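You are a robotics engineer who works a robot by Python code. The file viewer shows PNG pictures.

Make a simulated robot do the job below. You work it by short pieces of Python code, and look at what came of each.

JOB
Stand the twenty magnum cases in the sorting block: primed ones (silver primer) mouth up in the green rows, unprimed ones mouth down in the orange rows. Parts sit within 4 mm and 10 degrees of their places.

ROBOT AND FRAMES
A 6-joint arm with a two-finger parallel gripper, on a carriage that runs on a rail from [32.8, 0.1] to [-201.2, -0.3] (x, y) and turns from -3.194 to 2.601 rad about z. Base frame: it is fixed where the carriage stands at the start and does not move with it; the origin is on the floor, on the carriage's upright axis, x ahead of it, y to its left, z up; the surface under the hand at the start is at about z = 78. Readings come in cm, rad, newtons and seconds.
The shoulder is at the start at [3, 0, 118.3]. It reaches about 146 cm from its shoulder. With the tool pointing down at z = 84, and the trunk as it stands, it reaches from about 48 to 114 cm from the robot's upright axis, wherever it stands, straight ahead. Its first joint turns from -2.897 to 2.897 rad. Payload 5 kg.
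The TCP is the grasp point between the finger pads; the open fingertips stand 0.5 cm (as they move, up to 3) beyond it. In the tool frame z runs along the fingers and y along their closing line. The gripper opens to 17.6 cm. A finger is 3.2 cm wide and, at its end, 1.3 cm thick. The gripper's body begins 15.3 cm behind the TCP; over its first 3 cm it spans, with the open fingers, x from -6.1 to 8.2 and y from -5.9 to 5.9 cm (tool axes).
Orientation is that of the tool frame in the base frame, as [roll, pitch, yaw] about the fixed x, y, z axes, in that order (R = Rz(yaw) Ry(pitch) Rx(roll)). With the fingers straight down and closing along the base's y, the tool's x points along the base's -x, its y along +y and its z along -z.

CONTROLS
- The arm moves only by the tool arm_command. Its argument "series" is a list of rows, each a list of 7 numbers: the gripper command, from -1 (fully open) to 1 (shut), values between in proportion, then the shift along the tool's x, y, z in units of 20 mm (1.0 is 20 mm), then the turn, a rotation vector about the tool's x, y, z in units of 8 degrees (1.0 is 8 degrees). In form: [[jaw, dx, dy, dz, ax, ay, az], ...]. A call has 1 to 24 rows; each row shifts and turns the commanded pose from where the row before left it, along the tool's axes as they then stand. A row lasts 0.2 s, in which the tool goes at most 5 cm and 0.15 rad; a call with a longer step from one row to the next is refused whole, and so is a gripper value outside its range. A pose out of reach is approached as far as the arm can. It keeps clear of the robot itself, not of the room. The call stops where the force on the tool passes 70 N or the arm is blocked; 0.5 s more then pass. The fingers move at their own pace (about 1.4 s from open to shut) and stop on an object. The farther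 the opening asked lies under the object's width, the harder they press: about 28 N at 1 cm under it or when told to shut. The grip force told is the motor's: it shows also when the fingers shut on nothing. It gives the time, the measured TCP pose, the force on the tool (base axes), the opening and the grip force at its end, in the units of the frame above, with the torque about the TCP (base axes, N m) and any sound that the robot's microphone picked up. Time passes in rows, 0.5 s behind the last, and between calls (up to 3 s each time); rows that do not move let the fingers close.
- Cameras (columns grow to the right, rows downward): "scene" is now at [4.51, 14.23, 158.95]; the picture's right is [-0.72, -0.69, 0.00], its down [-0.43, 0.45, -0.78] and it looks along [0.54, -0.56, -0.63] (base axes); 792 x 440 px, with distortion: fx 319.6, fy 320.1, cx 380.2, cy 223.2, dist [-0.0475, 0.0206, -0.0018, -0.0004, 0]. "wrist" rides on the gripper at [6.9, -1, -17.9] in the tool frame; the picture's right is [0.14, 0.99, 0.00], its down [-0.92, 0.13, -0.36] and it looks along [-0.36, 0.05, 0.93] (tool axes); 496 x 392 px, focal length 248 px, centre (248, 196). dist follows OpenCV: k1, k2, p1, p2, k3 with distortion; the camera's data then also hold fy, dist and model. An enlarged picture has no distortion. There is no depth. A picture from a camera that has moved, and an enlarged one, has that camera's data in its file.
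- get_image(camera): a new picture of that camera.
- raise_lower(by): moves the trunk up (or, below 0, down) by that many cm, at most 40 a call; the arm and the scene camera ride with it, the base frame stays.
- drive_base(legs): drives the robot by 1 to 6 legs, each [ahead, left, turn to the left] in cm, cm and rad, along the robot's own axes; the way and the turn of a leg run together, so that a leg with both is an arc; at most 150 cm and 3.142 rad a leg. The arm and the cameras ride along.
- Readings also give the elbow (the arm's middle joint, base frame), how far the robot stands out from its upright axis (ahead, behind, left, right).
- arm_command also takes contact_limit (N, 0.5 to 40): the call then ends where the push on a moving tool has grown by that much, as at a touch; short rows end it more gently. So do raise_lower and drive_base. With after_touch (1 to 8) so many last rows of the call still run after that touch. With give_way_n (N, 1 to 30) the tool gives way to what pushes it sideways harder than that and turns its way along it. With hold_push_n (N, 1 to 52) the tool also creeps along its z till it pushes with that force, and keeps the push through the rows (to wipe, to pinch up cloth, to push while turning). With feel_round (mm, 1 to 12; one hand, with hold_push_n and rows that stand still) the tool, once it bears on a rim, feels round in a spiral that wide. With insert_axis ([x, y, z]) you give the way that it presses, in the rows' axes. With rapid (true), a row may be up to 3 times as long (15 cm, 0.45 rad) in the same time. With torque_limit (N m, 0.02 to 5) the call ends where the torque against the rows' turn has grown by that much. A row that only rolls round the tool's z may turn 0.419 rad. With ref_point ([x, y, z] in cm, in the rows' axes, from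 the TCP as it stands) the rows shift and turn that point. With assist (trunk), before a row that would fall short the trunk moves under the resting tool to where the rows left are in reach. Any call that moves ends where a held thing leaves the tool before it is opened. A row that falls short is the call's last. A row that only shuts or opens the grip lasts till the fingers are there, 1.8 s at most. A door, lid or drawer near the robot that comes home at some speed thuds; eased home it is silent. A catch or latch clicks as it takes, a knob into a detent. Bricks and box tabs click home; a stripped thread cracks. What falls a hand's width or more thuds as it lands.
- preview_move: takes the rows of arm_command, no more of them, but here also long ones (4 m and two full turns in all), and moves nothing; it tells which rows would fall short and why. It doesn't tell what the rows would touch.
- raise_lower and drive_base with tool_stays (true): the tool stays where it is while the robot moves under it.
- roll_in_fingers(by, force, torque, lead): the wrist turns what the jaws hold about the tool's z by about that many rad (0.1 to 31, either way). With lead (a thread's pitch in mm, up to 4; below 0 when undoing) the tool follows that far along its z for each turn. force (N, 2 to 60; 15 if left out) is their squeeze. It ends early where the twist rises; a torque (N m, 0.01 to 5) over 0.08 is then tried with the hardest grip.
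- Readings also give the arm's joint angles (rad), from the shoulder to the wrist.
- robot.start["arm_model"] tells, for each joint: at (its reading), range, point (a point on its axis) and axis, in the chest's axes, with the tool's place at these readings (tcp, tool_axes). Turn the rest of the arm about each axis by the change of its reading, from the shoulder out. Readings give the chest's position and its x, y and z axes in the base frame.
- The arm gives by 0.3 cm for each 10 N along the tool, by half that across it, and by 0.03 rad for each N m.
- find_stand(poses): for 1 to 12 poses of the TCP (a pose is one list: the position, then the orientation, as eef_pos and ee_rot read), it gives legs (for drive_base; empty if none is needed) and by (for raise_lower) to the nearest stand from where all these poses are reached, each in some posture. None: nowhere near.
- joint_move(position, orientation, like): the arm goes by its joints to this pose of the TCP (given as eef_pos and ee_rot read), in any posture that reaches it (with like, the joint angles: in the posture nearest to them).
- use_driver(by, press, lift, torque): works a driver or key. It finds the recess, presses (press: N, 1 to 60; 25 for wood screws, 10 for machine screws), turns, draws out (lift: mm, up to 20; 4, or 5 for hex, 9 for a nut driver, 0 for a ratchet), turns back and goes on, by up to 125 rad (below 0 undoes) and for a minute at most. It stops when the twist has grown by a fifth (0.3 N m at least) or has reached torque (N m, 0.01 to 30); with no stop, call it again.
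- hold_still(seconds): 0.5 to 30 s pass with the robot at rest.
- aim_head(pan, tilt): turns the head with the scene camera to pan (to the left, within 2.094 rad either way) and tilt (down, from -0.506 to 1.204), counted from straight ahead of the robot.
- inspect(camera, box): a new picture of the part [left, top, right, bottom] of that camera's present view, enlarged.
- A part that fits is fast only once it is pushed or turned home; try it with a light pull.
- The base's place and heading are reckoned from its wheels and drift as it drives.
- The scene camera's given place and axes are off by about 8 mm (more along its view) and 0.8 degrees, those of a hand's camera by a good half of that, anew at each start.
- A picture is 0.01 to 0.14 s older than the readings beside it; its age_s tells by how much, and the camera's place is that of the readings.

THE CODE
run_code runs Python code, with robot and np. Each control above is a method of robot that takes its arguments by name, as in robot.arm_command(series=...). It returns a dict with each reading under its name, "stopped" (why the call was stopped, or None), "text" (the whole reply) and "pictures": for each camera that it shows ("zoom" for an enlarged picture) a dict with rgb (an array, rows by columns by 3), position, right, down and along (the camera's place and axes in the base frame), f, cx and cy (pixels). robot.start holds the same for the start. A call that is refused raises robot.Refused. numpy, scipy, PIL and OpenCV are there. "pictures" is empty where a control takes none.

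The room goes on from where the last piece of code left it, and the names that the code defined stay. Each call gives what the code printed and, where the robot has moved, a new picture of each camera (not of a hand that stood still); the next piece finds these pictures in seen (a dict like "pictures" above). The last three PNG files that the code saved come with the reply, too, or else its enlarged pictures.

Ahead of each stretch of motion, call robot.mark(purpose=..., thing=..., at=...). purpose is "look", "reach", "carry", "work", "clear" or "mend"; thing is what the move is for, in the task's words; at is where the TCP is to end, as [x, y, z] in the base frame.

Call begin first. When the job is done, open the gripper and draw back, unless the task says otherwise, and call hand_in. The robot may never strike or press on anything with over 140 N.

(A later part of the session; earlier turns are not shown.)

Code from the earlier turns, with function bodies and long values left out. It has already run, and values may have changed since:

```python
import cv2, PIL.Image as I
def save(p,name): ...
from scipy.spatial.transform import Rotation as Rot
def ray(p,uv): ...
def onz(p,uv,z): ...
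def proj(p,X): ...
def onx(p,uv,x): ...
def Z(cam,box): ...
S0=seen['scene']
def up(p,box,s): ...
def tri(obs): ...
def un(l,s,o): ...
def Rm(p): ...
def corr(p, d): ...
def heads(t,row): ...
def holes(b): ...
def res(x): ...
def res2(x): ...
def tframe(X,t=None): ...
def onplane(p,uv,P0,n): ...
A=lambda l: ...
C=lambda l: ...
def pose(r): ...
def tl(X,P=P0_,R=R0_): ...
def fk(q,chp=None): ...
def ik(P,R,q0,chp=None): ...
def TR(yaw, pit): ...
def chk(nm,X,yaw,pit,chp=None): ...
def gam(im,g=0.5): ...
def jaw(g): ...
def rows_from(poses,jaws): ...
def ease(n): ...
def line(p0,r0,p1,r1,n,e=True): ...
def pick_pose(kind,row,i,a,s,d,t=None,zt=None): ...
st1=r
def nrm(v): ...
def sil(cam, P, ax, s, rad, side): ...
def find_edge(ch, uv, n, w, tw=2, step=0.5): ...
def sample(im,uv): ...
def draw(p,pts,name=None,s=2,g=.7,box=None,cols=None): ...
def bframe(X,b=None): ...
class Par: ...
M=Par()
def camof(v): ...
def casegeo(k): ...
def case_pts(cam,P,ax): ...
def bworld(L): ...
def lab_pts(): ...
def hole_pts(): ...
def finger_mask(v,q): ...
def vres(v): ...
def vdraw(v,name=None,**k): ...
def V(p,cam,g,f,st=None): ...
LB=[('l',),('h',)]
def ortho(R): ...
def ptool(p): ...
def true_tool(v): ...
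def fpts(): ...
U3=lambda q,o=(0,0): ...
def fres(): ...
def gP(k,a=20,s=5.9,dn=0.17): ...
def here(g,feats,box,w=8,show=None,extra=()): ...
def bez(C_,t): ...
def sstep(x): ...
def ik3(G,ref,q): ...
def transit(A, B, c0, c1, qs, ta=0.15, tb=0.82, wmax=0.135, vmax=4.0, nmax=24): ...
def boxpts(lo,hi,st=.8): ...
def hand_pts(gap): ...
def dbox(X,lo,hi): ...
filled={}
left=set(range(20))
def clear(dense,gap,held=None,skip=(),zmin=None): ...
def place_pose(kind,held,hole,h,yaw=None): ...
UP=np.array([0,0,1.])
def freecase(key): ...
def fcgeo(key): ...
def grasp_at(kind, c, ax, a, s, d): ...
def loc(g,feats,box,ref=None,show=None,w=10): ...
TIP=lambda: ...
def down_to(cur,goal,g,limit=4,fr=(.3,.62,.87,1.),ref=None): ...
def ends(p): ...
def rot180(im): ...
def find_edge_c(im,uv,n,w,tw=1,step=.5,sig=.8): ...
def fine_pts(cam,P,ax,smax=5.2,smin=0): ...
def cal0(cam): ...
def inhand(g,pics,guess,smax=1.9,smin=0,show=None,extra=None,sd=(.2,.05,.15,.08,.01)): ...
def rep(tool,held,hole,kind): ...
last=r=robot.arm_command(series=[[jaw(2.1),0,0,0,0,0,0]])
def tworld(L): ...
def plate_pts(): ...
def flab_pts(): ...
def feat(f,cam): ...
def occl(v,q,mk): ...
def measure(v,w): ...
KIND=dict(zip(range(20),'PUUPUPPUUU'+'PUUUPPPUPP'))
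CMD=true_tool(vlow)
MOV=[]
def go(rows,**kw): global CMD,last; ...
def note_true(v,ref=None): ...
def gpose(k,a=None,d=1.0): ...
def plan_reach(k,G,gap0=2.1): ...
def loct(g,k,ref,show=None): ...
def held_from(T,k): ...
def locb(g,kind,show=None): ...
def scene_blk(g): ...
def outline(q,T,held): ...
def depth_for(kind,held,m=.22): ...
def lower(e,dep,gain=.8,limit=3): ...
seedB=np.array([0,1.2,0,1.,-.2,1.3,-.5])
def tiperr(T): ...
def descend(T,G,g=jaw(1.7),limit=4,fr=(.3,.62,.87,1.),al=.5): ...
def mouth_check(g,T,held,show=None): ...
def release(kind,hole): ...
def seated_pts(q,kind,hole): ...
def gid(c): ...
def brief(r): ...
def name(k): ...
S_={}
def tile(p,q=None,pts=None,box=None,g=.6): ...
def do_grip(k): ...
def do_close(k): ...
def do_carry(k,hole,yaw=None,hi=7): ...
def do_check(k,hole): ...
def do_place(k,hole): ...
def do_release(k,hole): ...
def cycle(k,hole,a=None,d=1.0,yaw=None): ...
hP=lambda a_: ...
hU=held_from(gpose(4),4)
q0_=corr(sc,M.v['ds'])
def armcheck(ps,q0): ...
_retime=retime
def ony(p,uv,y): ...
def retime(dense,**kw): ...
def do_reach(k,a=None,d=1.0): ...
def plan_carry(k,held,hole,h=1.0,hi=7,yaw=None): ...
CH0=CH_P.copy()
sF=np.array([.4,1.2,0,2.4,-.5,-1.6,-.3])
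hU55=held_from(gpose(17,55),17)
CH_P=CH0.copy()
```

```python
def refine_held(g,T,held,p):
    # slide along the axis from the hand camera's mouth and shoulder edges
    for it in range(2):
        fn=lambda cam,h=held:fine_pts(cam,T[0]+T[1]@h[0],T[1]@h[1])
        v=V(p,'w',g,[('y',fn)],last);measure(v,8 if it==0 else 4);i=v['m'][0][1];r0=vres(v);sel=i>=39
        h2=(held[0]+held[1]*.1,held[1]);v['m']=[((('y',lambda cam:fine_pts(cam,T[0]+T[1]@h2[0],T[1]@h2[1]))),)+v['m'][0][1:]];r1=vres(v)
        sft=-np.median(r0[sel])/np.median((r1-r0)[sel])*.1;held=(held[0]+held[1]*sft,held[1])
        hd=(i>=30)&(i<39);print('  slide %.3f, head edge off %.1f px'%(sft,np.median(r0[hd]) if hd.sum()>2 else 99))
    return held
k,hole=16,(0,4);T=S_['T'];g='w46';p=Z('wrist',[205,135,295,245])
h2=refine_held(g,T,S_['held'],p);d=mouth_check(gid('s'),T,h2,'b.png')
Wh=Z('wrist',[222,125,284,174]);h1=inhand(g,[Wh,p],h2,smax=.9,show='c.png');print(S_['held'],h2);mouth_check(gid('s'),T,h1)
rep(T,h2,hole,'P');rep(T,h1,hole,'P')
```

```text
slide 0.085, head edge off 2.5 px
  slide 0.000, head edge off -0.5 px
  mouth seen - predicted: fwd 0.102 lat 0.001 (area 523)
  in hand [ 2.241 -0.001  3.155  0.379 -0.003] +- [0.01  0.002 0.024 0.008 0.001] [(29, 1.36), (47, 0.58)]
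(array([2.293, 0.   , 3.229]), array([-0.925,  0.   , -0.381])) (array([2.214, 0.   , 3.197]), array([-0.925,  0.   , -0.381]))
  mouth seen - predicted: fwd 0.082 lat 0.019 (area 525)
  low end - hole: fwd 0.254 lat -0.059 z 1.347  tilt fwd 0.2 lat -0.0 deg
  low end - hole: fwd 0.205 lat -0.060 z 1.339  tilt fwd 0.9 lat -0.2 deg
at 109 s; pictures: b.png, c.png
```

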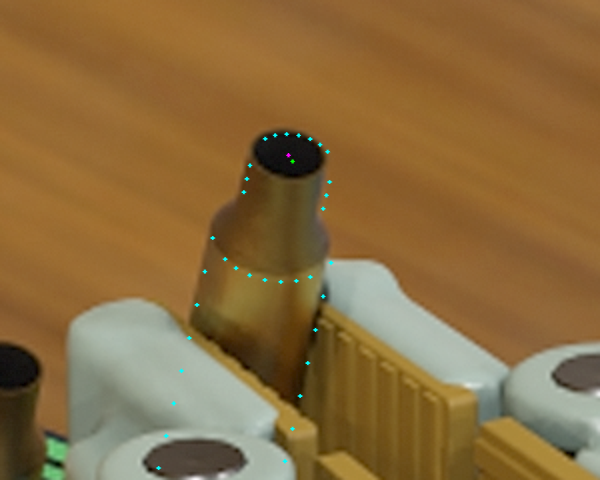

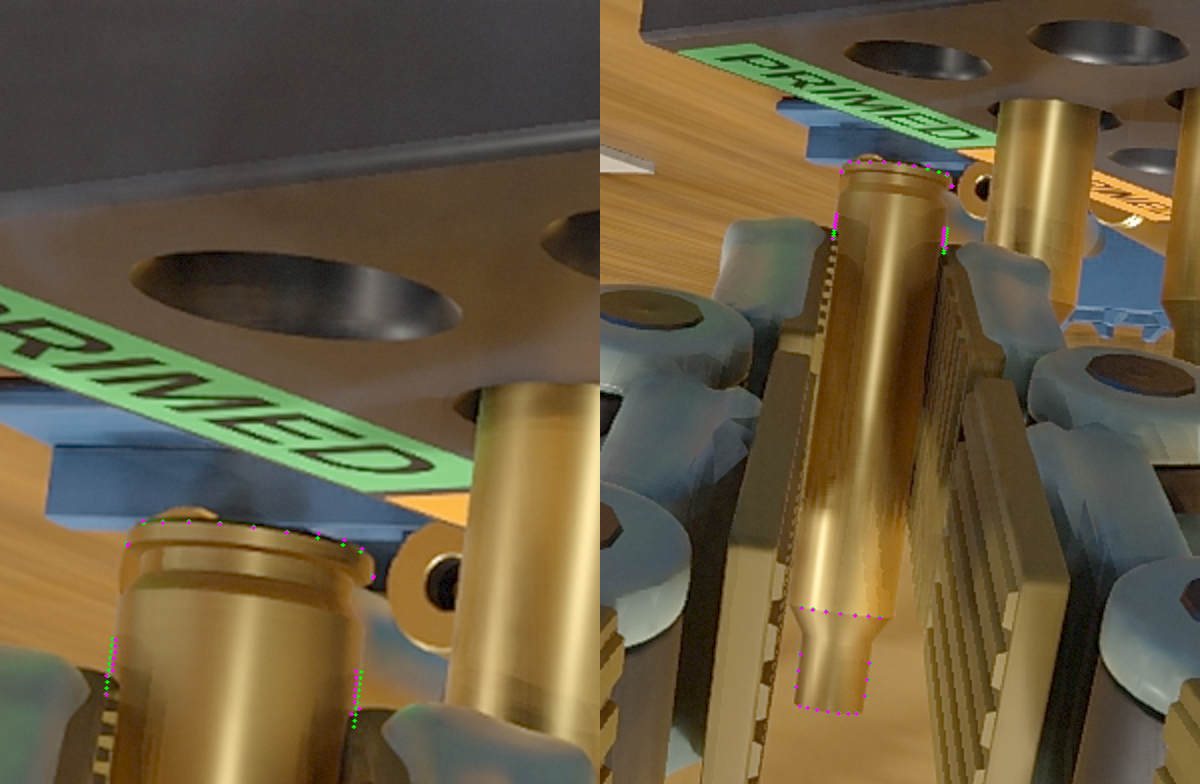

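```python
MS=np.array([.04,-.03,.03])
def lower(e,dep,limit=3):
    eh=tiperr(S_['T']);e=e+(MS+.45*(eh-MS))-eh
    h0=e[2];n=int(np.ceil((h0+dep)/.5))+1;f=np.r_[np.linspace(0,1-.15/(h0+dep),n)[1:],1.]
    ps=[CMD]+[(CMD[0]+np.r_[-e[:2],-(h0+dep)*x],CMD[1]) for x in f]
    return go(rows_from(ps,[1]*len(f)),contact_limit=limit)
def do_check(k,hole):
    kind=KIND[k];held=S_['held'];g=gid('w');T,vs_=locb(g,kind)
    p=Z('wrist',[205,135,295,245] if kind=='P' else [210,145,290,220]);q=camof(V(p,'w',g,[]));S_['tiles'].append(tile(p,q,[outline(q,T,held)[::2]],(130,0,370,392)))
    S_['T']=T
    if kind=='P':
        h2=refine_held(g,T,held,p);assert np.linalg.norm(h2[0]-held[0])<.2;S_['held']=held=h2;S_['e']=e=rep(T,held,hole,kind)
        d=mouth_check(gid('s'),T,held);S_['d']=d;assert np.linalg.norm(d)<.16
        e[:2]+=.3*(d[0]*nrm(T[1][:,2]*[1,1,0]))[:2]
    else:
        S_['e']=e=rep(T,held,hole,kind)
        v=V(p,'w',g,[('y',lambda cam:fine_pts(cam,T[0]+T[1]@held[0],T[1]@held[1]))],last);measure(v,8);i=v['m'][0][1];rs=vres(v)
        sel=(i>=30)&(i<39);sh=np.median(rs[sel]) if sel.sum()>2 else 9;print('  head edge off by %.1f px'%sh);assert abs(sh)<5
    assert np.linalg.norm(e[:2])<.45
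def finish(k,hole):
    try: do_place(k,hole)
    except AssertionError:
        import traceback;print('HALT',traceback.format_exc()[-300:])
    save(np.hstack(S_['tiles']),'a.png')
S_['held']=h2;S_['e']=rep(T,h2,hole,'P');finish(k,hole)
```

```text
low end - hole: fwd 0.254 lat -0.059 z 1.347  tilt fwd 0.2 lat -0.0 deg
  109.9 F [1.0, 0.5, 0.7] gap 1.3 27.7 q4,6 2.419 -1.58  []
w50 [(103, 0.41), (69, 0.58)] [-0.054 -0.018  0.075] sd [0.02 0.02 0.03]
  true-cmd tip [ 0.04 -0.01  0.02] rot [-0.002 -0.001 -0.002]
  low end - hole: fwd -0.097 lat 0.042 z -0.526  tilt fwd -0.1 lat -0.0 deg
  110.7 F [0.3, -0.2, 0.8] gap 2.12 0.2 q4,6 2.419 -1.58  []
at 111 s; pictures: scene, wrist, a.png
```

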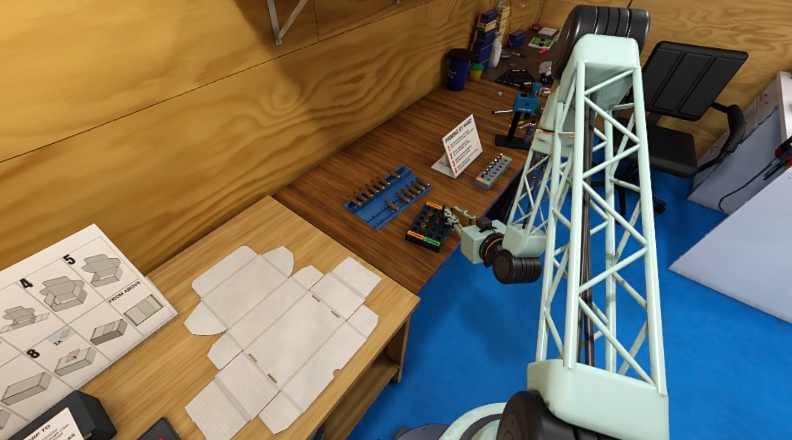

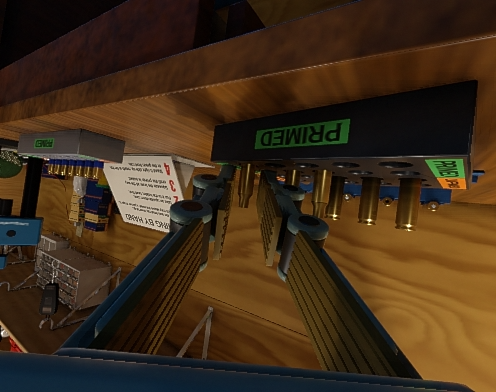

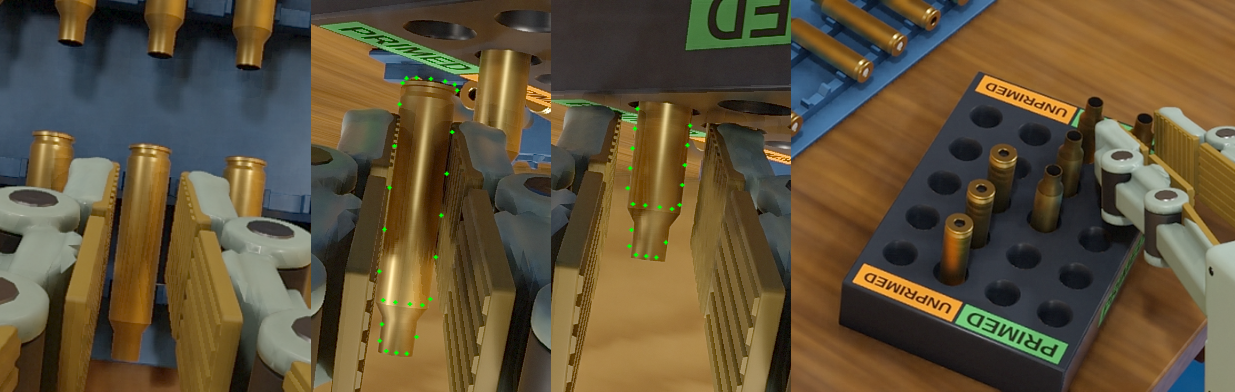

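```python
cycle(7,(2,3),d=.95)
```

```text
reach 7 U [(0.17, 'fing', 'block', 0), (0.32, 'fing', 'h04', 0), (0.32, 'fing', 'h14', 0)] [(1.04, 'fing', 'h04', 8), (1.52, 'fing', 'h13', 8)]
  shelf, j4, j6: (30.4, 2.47, 1.6)
  114.1 F [0.1, 0.1, 0.2] gap 1.73 0.0 q4,6 1.89 -0.668  []
w51 [(106, 0.61), (199, 0.76), (103, 0.9)] [ 0.029 -0.078  0.055] sd [0.02 0.02 0.01]
  true-cmd tip [-0.02  0.03 -0.05] rot [-0.003 -0.004 -0.003] | off target: along -0.02 lateral 0.028 z -0.05
  115.5 F [0.3, -0.3, 0.9] gap 1.73 0.0 q4,6 1.881 -0.675  []
w52 [(75, 0.97), (164, 0.96), (76, 1.17)] [-0.016  0.083 -0.042] sd [0.01 0.01 0.01]
  true-cmd tip [0.05 0.02 0.02] rot [-0.003 -0.005 -0.003] | off target: along 0.04 lateral 0.027 z 0.03
  116.0 F [-0.4, -0.2, 0.2] gap 1.33 27.7 q4,6 1.881 -0.674  []
carry 7 U (2, 3) [(1.38, 'fing', 'c6', 0), (1.42, 'case', 'h13', 66), (1.42, 'case', 'h22', 66)]
  shelf, j4, j6: (8.5, 1.94, 1.61)
  at hole [(0.18, 'fing', 'block', 3), (0.35, 'fing', 'h13', 2), (0.35, 'fing', 'h22', 2)]
  121.2 F [0.3, -0.1, -0.6] gap 1.33 27.9 q4,6 1.117 1.595  []
w53 [(107, 0.31), (110, 0.3)] [ 0.014 -0.098 -0.016] sd [0.03 0.03 0.03]
  true-cmd tip [-0.07  0.   -0.07] rot [ 0.003  0.004 -0.002]
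  low end - hole: fwd 0.072 lat -0.035 z 0.934  tilt fwd -0.3 lat 0.0 deg
  head edge off by 0.5 px
  122.9 F [-0.3, 0.4, -0.9] gap 1.33 28.1 q4,6 1.1 1.576  []
w54 [(105, 0.38), (114, 0.32)] [ 0.078 -0.024 -0.026] sd [0.03 0.03 0.03]
  true-cmd tip [ 0.11  0.01 -0.09] rot [ 0.003  0.003 -0.   ]
  low end - hole: fwd -0.087 lat 0.087 z -1.936  tilt fwd -0.2 lat 0.0 deg
  123.7 F [-0.4, 0.0, -1.1] gap 2.1 0.1 q4,6 1.101 1.574  []
at 124 s; pictures: scene, wrist, a.png
```

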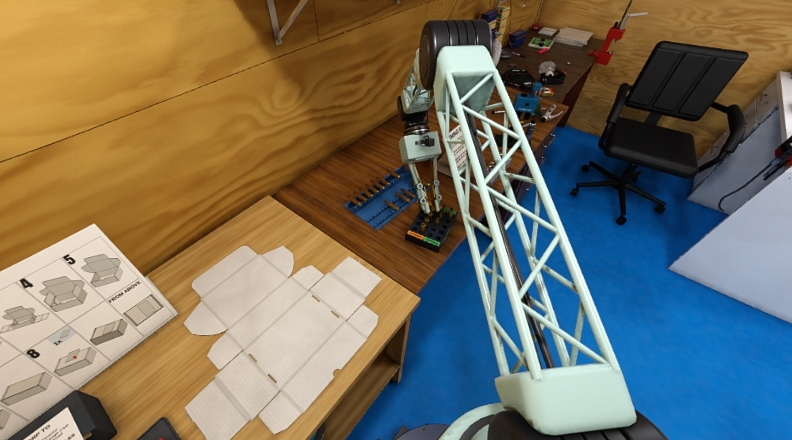

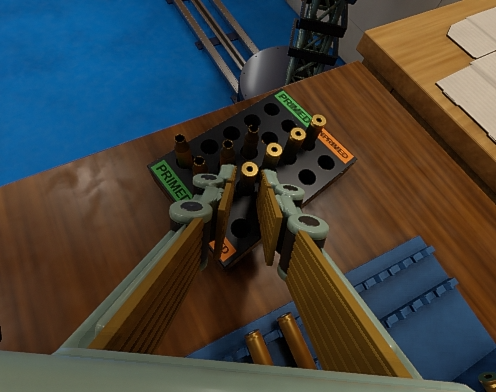

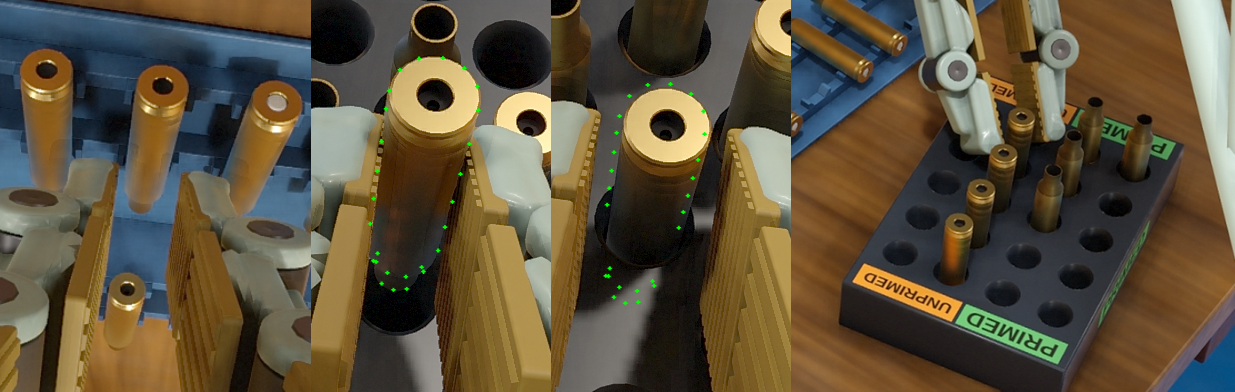

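```python
cycle(15,(0,3),a=22,d=.96)
```

```text
reach 15 P [(0.19, 'fing', 'block', 0), (0.34, 'fing', 'h23', 3), (0.36, 'fing', 'h13', 0)] [(1.88, 'fing', 'c14', 60), (2.01, 'fing', 'c15', 60)]
  shelf, j4, j6: (5.6, 1.11, 1.64)
  126.7 F [-0.1, -0.4, -0.7] gap 1.69 0.0 q4,6 0.892 1.356  []
w55 [(141, 0.63), (179, 0.72), (94, 0.97)] [-0.009 -0.005 -0.054] sd [0.02 0.02 0.01]
  true-cmd tip [ 0.02  0.03 -0.03] rot [ 0.     0.004 -0.001] | off target: along 0.01 lateral 0.034 z -0.03
  128.0 F [0.2, 1.4, 0.4] gap 1.69 0.1 q4,6 0.881 1.34  []
w56 [(124, 0.62), (176, 0.76), (81, 1.13)] [-0.119  0.12  -0.052] sd [0.02 0.02 0.01]
  true-cmd tip [ 0.11 -0.12  0.02] rot [ 0.     0.002 -0.   ] | off target: along 0.09 lateral -0.110 z 0.02
  128.6 F [0.3, 0.7, -0.3] gap 1.34 28.1 q4,6 0.888 1.337  []
w57 [(118, 0.63), (168, 0.79), (75, 1.2)] [-0.032 -0.033  0.015] sd [0.02 0.02 0.01]
  true-cmd tip [ 0.12 -0.01 -0.01] rot [0.    0.002 0.   ] | off target: along 0.09 lateral 0.110 z -0.01
carry 15 P (0, 3) [(0.93, 'fing', 'c14', 0), (0.98, 'case', 'h13', 57), (1.26, 'fing', 'h04', 66)]
  shelf, j4, j6: (5.2, 2.51, 1.63)
  at hole [(0.17, 'fing', 'block', 3), (0.31, 'fing', 'h04', 3), (0.31, 'fing', 'h13', 3)]
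  133.6 F [0.8, 0.1, -0.2] gap 1.34 27.9 q4,6 2.492 -1.639  []
w58 [(163, 0.55), (99, 0.51)] [ 0.143 -0.015  0.022] sd [0.02 0.02 0.02]
  true-cmd tip [-0.08  0.12 -0.07] rot [ 0.001 -0.002 -0.001]
  slide 0.055, head edge off 1.6 px
  slide 0.001, head edge off -0.7 px
  low end - hole: fwd -0.127 lat 0.061 z 1.283  tilt fwd -0.1 lat -0.0 deg
  mouth seen - predicted: fwd 0.097 lat 0.022 (area 562)
  135.1 F [0.5, 0.1, -0.7] gap 1.34 27.3 q4,6 2.47 -1.649  []
w60 [(106, 0.46), (74, 0.44)] [ 0.067 -0.027 -0.074] sd [0.02 0.02 0.03]
  true-cmd tip [-0.04  0.12 -0.16] rot [ 0.002  0.    -0.001]
  low end - hole: fwd -0.106 lat 0.051 z -0.772  tilt fwd 0.1 lat -0.0 deg
  136.0 F [-0.3, 0.5, 0.0] gap 2.1 0.1 q4,6 2.47 -1.648  []
at 136 s; pictures: scene, wrist, a.png
```

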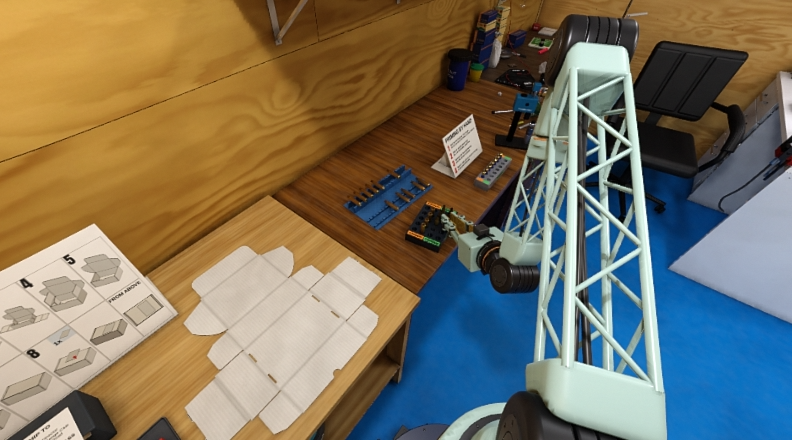

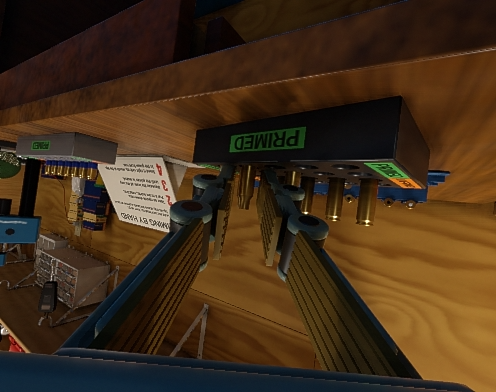

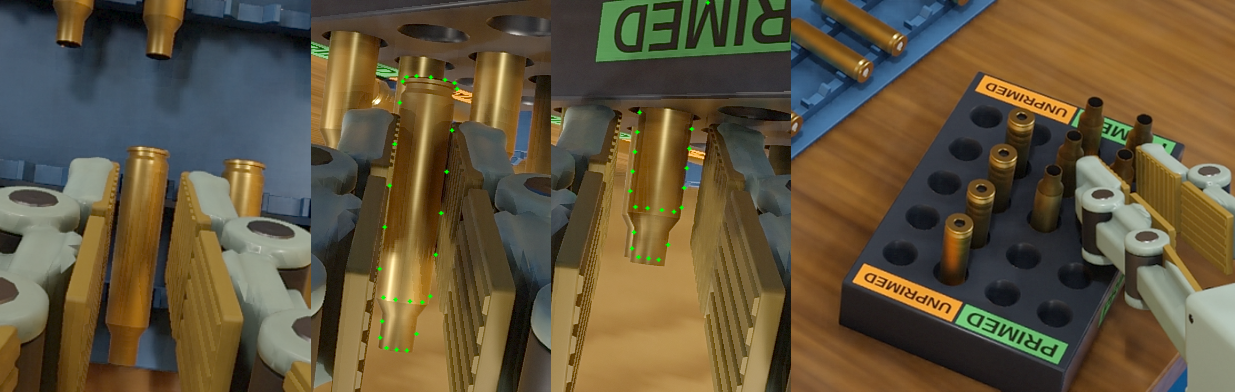

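```python
def do_close(k):
    G,T=S_['G'],S_['T'];t=TIP();e=T[0]+T[1]@t-G[0]-G[1]@t;lat=e@G[1][:,1];rows=[]
    assert abs(lat)<.2 and abs(e[2])<.3
    if abs(lat)>.125 or e[2]>.15:
        d=-.5*lat*G[1][:,1]*(abs(lat)>.08)-UP*.7*max(0,e[2]-.04);rows=rows_from([CMD,(CMD[0]+d,CMD[1])],[jaw(1.7)])
    go(rows+[[1,0,0,0,0,0,0]]);assert 1.25<last['finger_gap']<1.42
    if rows: T,vs_=loct(gid('w'),k,G)
    S_['held']=held_from(T,k)
def reach_free(k,a=None,d=1.0,c0=(),c1=None):
    G=gpose(k,a,d);cl=clear([G],1.7,skip=[k]);bad=[c for c in cl if c[1]!='fing' and c[0]<1.];assert not bad,bad
    tgt=(G[0]+UP*2.1,G[1]);ps,dense,info=transit(CMD,tgt,list(c0),c1 or [UP*8,UP*4,UP*2],last['joint angles'],ta=0.,tb=.85)
    cl=clear(dense[:-6],2.1);print('reach',k,cl[:3]);assert cl[0][0]>.6
    rows=rows_from(retime(dense,wmax=.135,v0=.5,v1=.2,nmax=24),[jaw(1.7)]*24)
    robot.mark(purpose='reach',thing=name(k),at=list(map(float,G[0])))
    go(rows);assert not last['stopped'];return G,tgt
back=-nrm(CMD[1][:,2]*[1,1,0]);A=CMD
ps=[A]+[(A[0]+back*b_+UP*h_,A[1]) for b_,h_ in((.6,.2),(1.5,.6),(2.1,1.0))];print(clear(ps,2.1)[:3],clear([(ps[-1][0]+UP*h,A[1]) for h in(0,2,4)],2.1)[:3],armcheck(ps,last['joint angles']))
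robot.mark(purpose='clear',thing='primed magnum case',at=list(map(float,ps[-1][0]+UP*9)))
go(rows_from(ps,[jaw(2.1)]*3));z0=last['chest position'][2]
last=robot.raise_lower(by=9);print(last['text'])
CMD=(CMD[0]+UP*9,CMD[1]);CH_P=CH_P+UP*9;MOV.append(dict(cmd=CMD));print(CMD[0],fk(last['joint angles'])[0])
```

```text
[(0.19, 'fing', 'block', 0), (0.31, 'fing', 'h04', 0), (0.31, 'fing', 'h13', 0)] [(0.94, 'fing', 'h03', 0), (1.19, 'fing', 'block', 0), (1.38, 'fing', 'h12', 0)] (39.6, 2.51, 1.67)
  137.1 F [0.3, 0.1, 0.2] gap 2.1 0.0 q4,6 2.512 -1.67  []
time_s: 138.7
eef_pos: [71.91, -57.27, 91.55]
ee_rot: [-3.141, 1.18, 2.532]
ft_force: [0.1, 0.2, 0.0]
torque: [0.03, 0.04, -0.04]
finger_gap: 2.1
grasp_force: 0.0
joint angles: [0.513, 1.213, 0.0, 2.508, -0.555, -1.672, -0.318]
elbow: [54.22, -60.28, 146.11]
trunk travel left (down, up): [-24.0, 11.0]
robot x, y, heading: [29.52, 0.18, -0.7]
stands out: [72.4, 203.2, 34.6, 173.9]
chest position: [29.9, 0.05, 127.57]
chest axes: [[0.7666, -0.6421, 0.0], [0.6421, 0.7666, 0.0], [0.0, 0.0, 1.0]]
head pan, tilt: [-0.199, 0.85]
[ 71.75  -57.203  91.769] [ 71.779 -57.354  91.414]
at 139 s; pictures: scene, wrist
```

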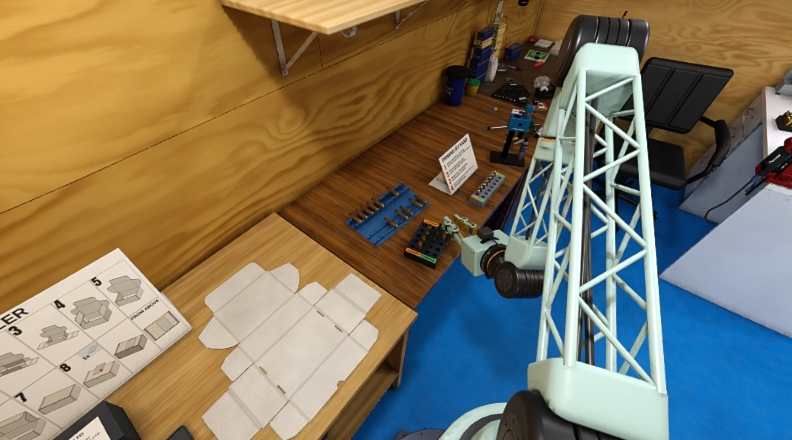

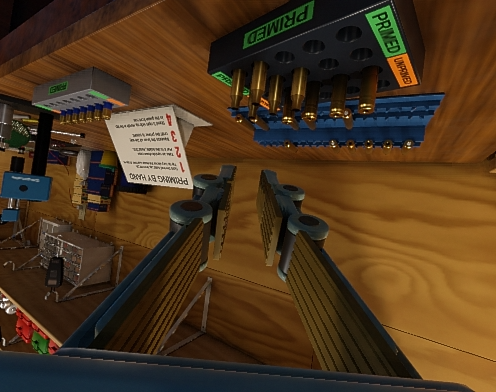

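```python
sN=seen['scene'];qN=corr(sN,M.v['ds'])
print('shelf corner (bottom)',tri([(q0_,(265.6,37.5)),(qN,(329,33.5))]))
def sbox(w,h,X=None):
    q=corr(robot.get_image(camera='scene')['pictures']['scene'],M.v['ds']);u=proj(q,holes(M.v['blk']).mean((0,1))+UP*1 if X is None else X)[0]
    return [int(u[0]-w/2),int(u[1]-h/2),int(u[0]+w/2),int(u[1]+h/2)]
def scene_blk(g):
    v=V(Z('scene',sbox(76,68)),'s',g,LB);v['filled']=list(filled);M.pr[g][1][:]=[.15,.15,.15,.0015,.0015,.0015]
    for w in(8,4,3): measure(v,w);M.solve([g],lambda:vres(v)/1.5)
    print('  scene fit',len(vres(v)),np.std(vres(v)).round(2),M.v[g][:3].round(2));return v
def do_release(k,hole):
    kind=KIND[k];release(kind,hole)
    p=Z('wrist',[205,135,295,245] if kind=='P' else [210,145,290,220]);q=camof(V(p,'w',S_['g'],[]));S_['tiles'].append(tile(p,q,[seated_pts(q,kind,hole)[::2]],(130,0,370,392)))
    S_['tiles'].append(tile(Z('scene',sbox(60,56)),box=(150,0,650,441),g=.7))
def rest(k,hole,G,tgt):
    S_['tiles']=[]
    try:
        T,vs_=loct(gid('w'),k,tgt);S_.update(G=G,T=T,tiles=[tile(vs_[2]['p'],box=(110,40,390,392))])
        assert np.linalg.norm(tiperr(T))<.5 and np.std(vres(vs_[0]))<1.5
        do_grip(k);do_carry(k,hole);do_place(k,hole)
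    except AssertionError:
        import traceback;print('HALT',traceback.format_exc()[-400:])
    if S_['tiles']: save(np.hstack(S_['tiles']),'a.png')
T,vs_=locb(gid('w'),'P');scene_blk(gid('s'))
```

```text
shelf corner (bottom) (array([ 97.853, -35.307, 146.908]), [array([ 0.2, -0.4]), array([-0.2,  0.6])])
w61 [(172, 0.4), (42, 0.58)] [0.062 0.129 0.014] sd [0.03 0.03 0.03]
  true-cmd tip [ 0.19 -0.01 -0.08] rot [ 0.002  0.001 -0.002]
  scene fit 213 0.36 [-0.01  0.02  0.03]
at 139 s; pictures: 334_zoom.png, 335_zoom.png, 337_zoom.png
```

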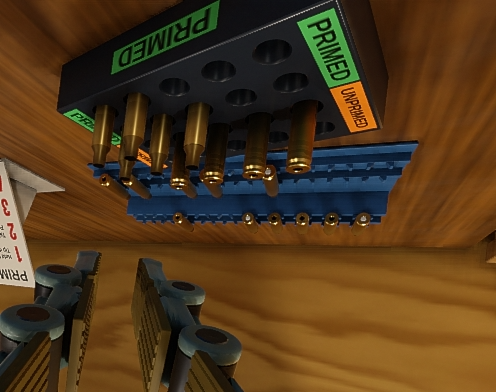

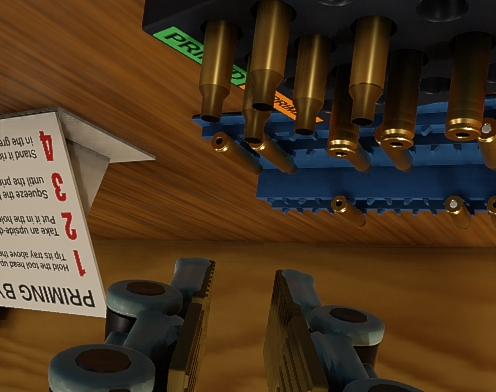

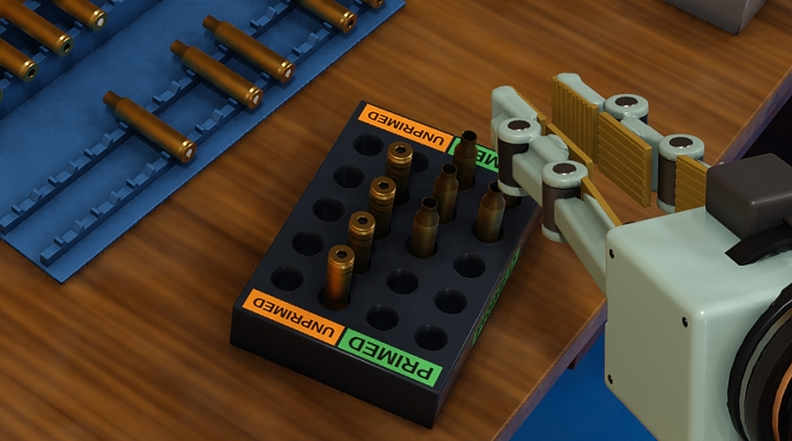

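```python
def armdraw(p,q,chp):
    qq=corr(p,M.v['ds']);pts=fk(q,chp)[2];t=np.linspace(0,1,6)[:,None];X=np.r_[pts[3]+(pts[4]-pts[3])*t,pts[4]+(pts[5]-pts[4])*t]
    d=nrm(pts[5]-pts[4]);s_=nrm(np.cross(d,X.mean(0)-qq['position']))
    return draw(qq,[proj(qq,X),np.r_[proj(qq,X+5*s_),proj(qq,X-5*s_)],np.r_[proj(qq,X+7.5*s_),proj(qq,X-7.5*s_)]],s=2,box=(250,0,700,330),g=.8)
i1=armdraw(st1['pictures']['scene'],st1['joint angles'],CH0);i2=armdraw(sN,last['joint angles'],CH_P);save(np.hstack([i1,i2]),'a.png')
print(fk(st1['joint angles'],CH0)[2][3:6])
```

```text
Traceback (most recent call last):
  File "code76", line 6, in <module>
    i1=armdraw(st1['pictures']['scene'],st1['joint angles'],CH0);i2=armdraw(sN,last['joint angles'],CH_P);save(np.hstack([i1,i2]),'a.png')
               ~~~~~~~~~~~~~~~^^^^^^^^^
KeyError: 'scene'
at 139 s; pictures: none, as the robot has not moved
```

```python
import glob,os
print(sorted(os.listdir('.'))[:14])
i2=armdraw(sN,last['joint angles'],CH_P)
fs=sorted(glob.glob('*scene*.png'));print(fs[:8])
p1=dict(S0);p1['rgb']=np.array(I.open(fs[2]).convert('RGB'));i1=armdraw(p1,st1['joint angles'],CH0)
save(np.hstack([i1,i2]),'a.png');print(fk(st1['joint angles'],CH0)[2][3:6])
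```

```text
['.link', '.mark', '.new', '.shown', 'a.png', 'b.png', 'c.png', 'now.json', 'pics', 'printed.txt']
[]
Traceback (most recent call last):
  File "code77", line 6, in <module>
    p1=dict(S0);p1['rgb']=np.array(I.open(fs[2]).convert('RGB'));i1=armdraw(p1,st1['joint angles'],CH0)
                                          ~~^^^
IndexError: list index out of range
at 139 s; pictures: none, as the robot has not moved
```

```python
fs=sorted(glob.glob('pics/*scene*.png'));print(fs[:6])
ims=[i2]
if len(fs)>2:
    p1=dict(S0);p1['rgb']=np.array(I.open(fs[2]).convert('RGB'));ims=[armdraw(p1,st1['joint angles'],CH0),i2]
save(np.hstack(ims),'a.png');print(fk(st1['joint angles'],CH0)[2][3:6])
```

```text
['pics/000_scene.png', 'pics/001_scene.png', 'pics/007_scene.png', 'pics/023_scene.png', 'pics/036_scene.png', 'pics/043_scene.png']
[[ 80.196 -30.091 152.148]
 [ 91.691 -36.857 143.847]
 [109.943 -47.598 119.878]]
at 139 s; pictures: a.png
```

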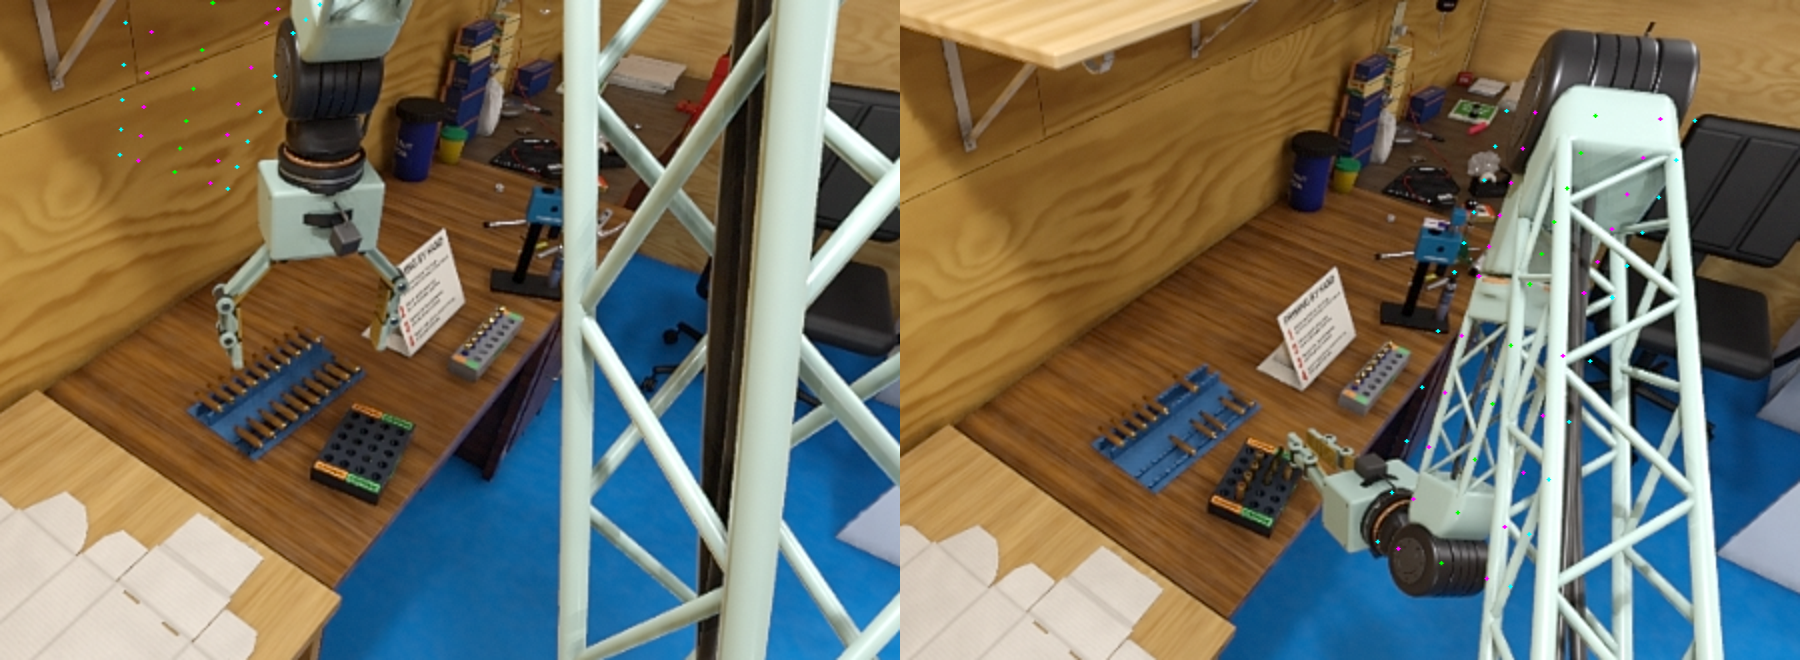

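```python
SH=([97.6,-300,146.6],[140,-35,149])
def armcheck(ps,q0):
    q=np.array(q0,float);best=99;j4=0;j6=0
    for P,R in ps:
        sd_=np.array([.3,1.1,0,2.,-.6,-1.,0]) if R[2,0]<-.3 else seedB if R[2,0]>0.1 else q
        q,e=ik(P,R,sd_);pts=fk(q)[2];t=np.linspace(0,1,8)[:,None]
        X=np.r_[pts[3]+(pts[4]-pts[3])*t,pts[4]+(pts[5]-pts[4])*t];rad=np.r_[np.full(8,7.),np.linspace(7.,5.5,8)]
        best=min(best,(dbox(X,*SH)-rad).min());j4=max(j4,q[3]);j6=max(j6,abs(q[5]))
    return round(float(best),1),round(float(j4),2),round(float(j6),2)
CH1=CH_P.copy()
for dx in(0,-6,-8,-10,-12,-14):
    CH_P=CH1+[dx,0,0];o=[]
    for k in(14,10):
        G=gpose(k,20);q,e=ik(*G,seedB);o.append('P%d j4 %.2f e %.1f shelf %s'%(k,q[3],e,[armcheck([(G[0]+UP*h,G[1])],seedB)[0] for h in(2,6)]))
    G=gpose(3,30);o.append('P3 %s'%[armcheck([(G[0]+UP*h,G[1])],seedB)[0] for h in(2,8)])
    Pp,Rp=place_pose('P',hP(30),(0,0),-.6);q2,_=ik(Pp+UP*6,Rp,sF);q3,e3=ik(*place_pose('U',hU55,(3,4),-2),seedB)
    G=place_pose('U',hU,(2,4),7);G2_=place_pose('U',hU,(3,0),7)
    print(dx,o,'P00 j4 %.2f'%q2[3],'U34 j4 %.2f j6 %.2f'%(q3[3],q3[5]),armcheck([G],seedB),armcheck([G2_],seedB))
CH_P=CH1.copy()
```

```text
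0 ['P14 j4 0.97 e 0.0 shelf [3.6, 0.9]', 'P10 j4 1.19 e 0.0 shelf [-0.9, -3.1]', 'P3 [3.7, 0.3]'] P00 j4 2.60 U34 j4 1.10 j6 1.36 (9.2, 1.01, 1.64) (4.8, 1.29, 1.46)
-6 ['P14 j4 0.69 e 0.0 shelf [9.3, 6.1]', 'P10 j4 0.97 e 0.0 shelf [4.0, 1.3]', 'P3 [8.5, 4.3]'] P00 j4 2.55 U34 j4 0.91 j6 1.48 (13.3, 0.79, 1.77) (8.1, 1.13, 1.57)
-8 ['P14 j4 0.55 e 0.0 shelf [11.7, 8.4]', 'P10 j4 0.88 e 0.0 shelf [5.8, 2.9]', 'P3 [10.2, 5.8]'] P00 j4 2.53 U34 j4 0.83 j6 1.53 (15.0, 0.7, 1.83) (9.4, 1.06, 1.61)
-10 ['P14 j4 0.33 e 0.0 shelf [15.4, 11.7]', 'P10 j4 0.78 e 0.0 shelf [7.7, 4.7]', 'P3 [12.0, 7.5]'] P00 j4 2.50 U34 j4 0.75 j6 1.58 (17.0, 0.59, 1.89) (10.7, 0.99, 1.65)
-12 ['P14 j4 0.16 e 0.9 shelf [19.5, 16.7]', 'P10 j4 0.66 e 0.0 shelf [9.9, 6.8]', 'P3 [14.1, 9.5]'] P00 j4 2.48 U34 j4 0.65 j6 1.64 (19.5, 0.43, 1.99) (12.2, 0.92, 1.7)
-14 ['P14 j4 0.16 e 2.0 shelf [19.7, 16.8]', 'P10 j4 0.51 e 0.0 shelf [12.7, 9.4]', 'P3 [16.8, 11.9]'] P00 j4 2.45 U34 j4 0.51 j6 1.72 (23.0, 0.16, 2.14) (13.7, 0.84, 1.75)
at 139 s; pictures: none, as the robot has not moved
```

```python
h=-0.698
robot.mark(purpose='reach',thing='unprimed magnum case',at=list(map(float,gpose(8)[0])))
last=robot.drive_base(legs=[[-9*np.cos(h),9*np.sin(h),0]],tool_stays=True);print(last['text'])
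MOV.append(dict(cmd=CMD))
g=gid('w');vw_=[V(Z('wrist',b),'w',g,LB+[('f',),('p',)]+[('c',i) for i in left],last) for b in([170,0,496,200],[190,0,430,130])]
gs_=gid('s');vs_=[V(Z('scene',sbox(110,90,np.array([88,-58,78.]))),'s',gs_,LB+[('p',)]+[('c',i) for i in left])]
for v in vw_+vs_:
    v['filled']=list(filled);M.pr[v['g']][1][:]=[.6,.6,.6,.005,.005,.005]
    if v['cam']=='w': v['tool']=ptool(v['p'])
for w in(12,6,3):
    for v in vw_+vs_: measure(v,w)
    M.solve([g,gs_],lambda:np.concatenate([vres(v) for v in vw_+vs_])/1.2)
for v in(vw_[0],vs_[0]):
    q1=camof(v);q0=corr(v['p'],M.v['dw' if v['cam']=='w' else 'ds']);print(len(vres(v)),np.std(vres(v)).round(2),'true - reported',q1['position']-q0['position'],Rot.from_matrix(Rm(q1)@Rm(q0).T).as_rotvec().round(4))
note_true(vw_[0]);save(np.hstack([cv2.resize(vdraw(vw_[0],s=1),(558,441)),vdraw(vs_[0],s=1)]),'a.png')
```

```text
time_s: 141.3
eef_pos: [71.91, -57.32, 91.59]
ee_rot: [3.139, 1.18, 2.53]
ft_force: [-1.2, -0.2, 0.6]
torque: [0.01, 0.01, 0.0]
finger_gap: 2.1
grasp_force: 0.1
joint angles: [0.321, 1.178, 0.0, 2.436, -0.38, -1.62, -0.183]
elbow: [55.8, -54.61, 148.1]
trunk travel left (down, up): [-24.2, 10.8]
robot x, y, heading: [21.17, -0.23, -0.702]
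stands out: [79.2, 196.4, 34.6, 168.1]
chest position: [21.06, 0.0, 127.53]
chest axes: [[0.7665, -0.6422, -0.0001], [0.6422, 0.7665, 0.0001], [0.0, -0.0001, 1.0]]
head pan, tilt: [-0.199, 0.85]
328 0.55 true - reported [0.086 0.079 0.114] [-0.    -0.    -0.002]
450 0.36 true - reported [-0.167 -0.048 -0.004] [ 0.001 -0.002  0.   ]
  true-cmd tip [ 0.2  -0.06 -0.05] rot [ 0.002  0.001 -0.003]
at 141 s; pictures: scene, wrist, a.png
```

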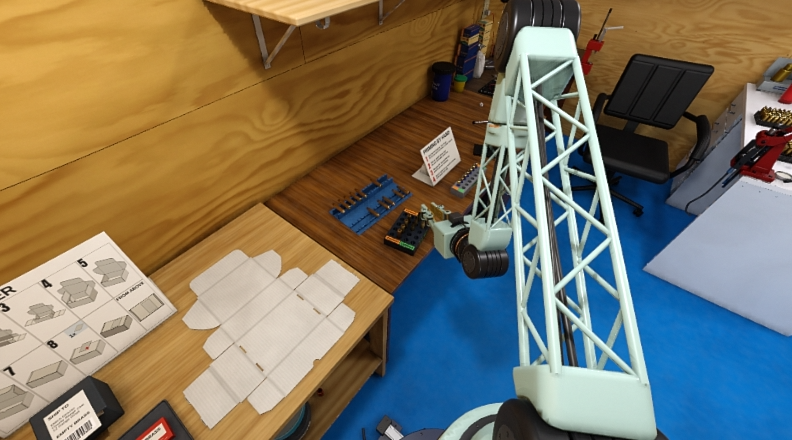

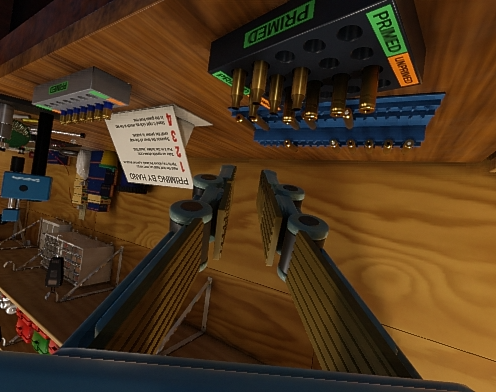

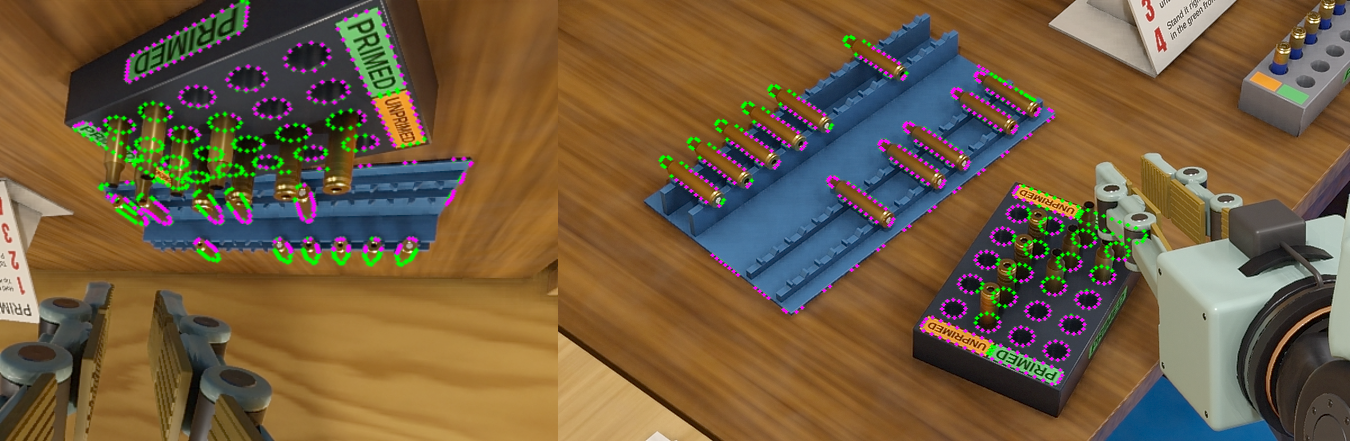

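```python
CH_P=np.array([21.05,.02,127.45]);CMD=(CMD[0]+[.12,-.02,-.05],CMD[1]);print(fk(last['joint angles'])[0],last['eef_pos'])
def retime(dense,**kw):
    ps=_retime(dense,**kw);a_=armcheck(ps,last['joint angles']);print('  shelf, j4, j6:',a_)
    assert a_[0]>=2.5 and a_[1]<=2.555 and a_[2]<=1.97,'arm limits'
    return ps
G,tgt=reach_free(8,d=.95,c1=[UP*7,UP*4,UP*2]);rest(8,(2,4),G,tgt)
```

```text
[ 71.918 -57.256  91.633] [71.91, -57.32, 91.59]
reach 8 [(1.2, 'fing', 'c9', 74), (1.35, 'fing', 'c8', 74), (2.22, 'fing', 'rails0', 74)]
  shelf, j4, j6: (28.7, 2.44, 1.62)
  144.6 F [0.3, 0.4, -0.3] gap 1.72 0.1 q4,6 1.655 -0.625  []
w65 [(62, 0.53), (210, 0.74), (76, 0.88)] [ 0.023 -0.098 -0.025] sd [0.02 0.02 0.01]
  true-cmd tip [ 0.02 -0.14  0.03] rot [-0.003 -0.003 -0.001] | off target: along 0.03 lateral -0.140 z 0.03
  146.0 F [-0.5, -0.2, -0.4] gap 1.72 0.1 q4,6 1.641 -0.63  []
w66 [(38, 0.89), (164, 0.91), (46, 1.13)] [-0.005 -0.017 -0.105] sd [0.02 0.02 0.01]
  true-cmd tip [ 0.13 -0.11  0.04] rot [-0.002 -0.002 -0.   ] | off target: along 0.10 lateral -0.011 z 0.01
  146.6 F [-0.2, 0.6, 0.7] gap 1.33 27.2 q4,6 1.641 -0.63  []
carry 8 U (2, 4) [(1.42, 'case', 'h14', 66), (1.42, 'case', 'h23', 66), (1.44, 'fing', 'c9', 0)]
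  shelf, j4, j6: (6.7, 1.72, 1.84)
  at hole [(0.18, 'fing', 'block', 3), (0.34, 'fing', 'h14', 3), (0.34, 'fing', 'h23', 2)]
  151.8 F [0.0, -0.1, -0.7] gap 1.33 27.0 q4,6 0.571 1.845  []
w67 [(94, 0.3), (125, 0.26)] [ 0.087  0.006 -0.004] sd [0.03 0.03 0.04]
  true-cmd tip [ 0.14 -0.03 -0.01] rot [0.003 0.001 0.001]
  low end - hole: fwd -0.128 lat 0.063 z 0.988  tilt fwd -0.1 lat 0.0 deg
  head edge off by 1.8 px
  153.6 F [0.3, 0.6, 0.0] gap 1.33 26.8 q4,6 0.538 1.838  []
w68 [(91, 0.34), (127, 0.3)] [ 0.079  0.021 -0.079] sd [0.03 0.03 0.03]
  true-cmd tip [ 0.05 -0.04  0.02] rot [ 0.002 -0.001  0.   ]
  low end - hole: fwd 0.020 lat -0.036 z -1.787  tilt fwd -0.0 lat 0.0 deg
  154.4 F [-0.4, 0.2, -0.1] gap 2.12 0.1 q4,6 0.539 1.836  []
at 155 s; pictures: scene, wrist, a.png
```

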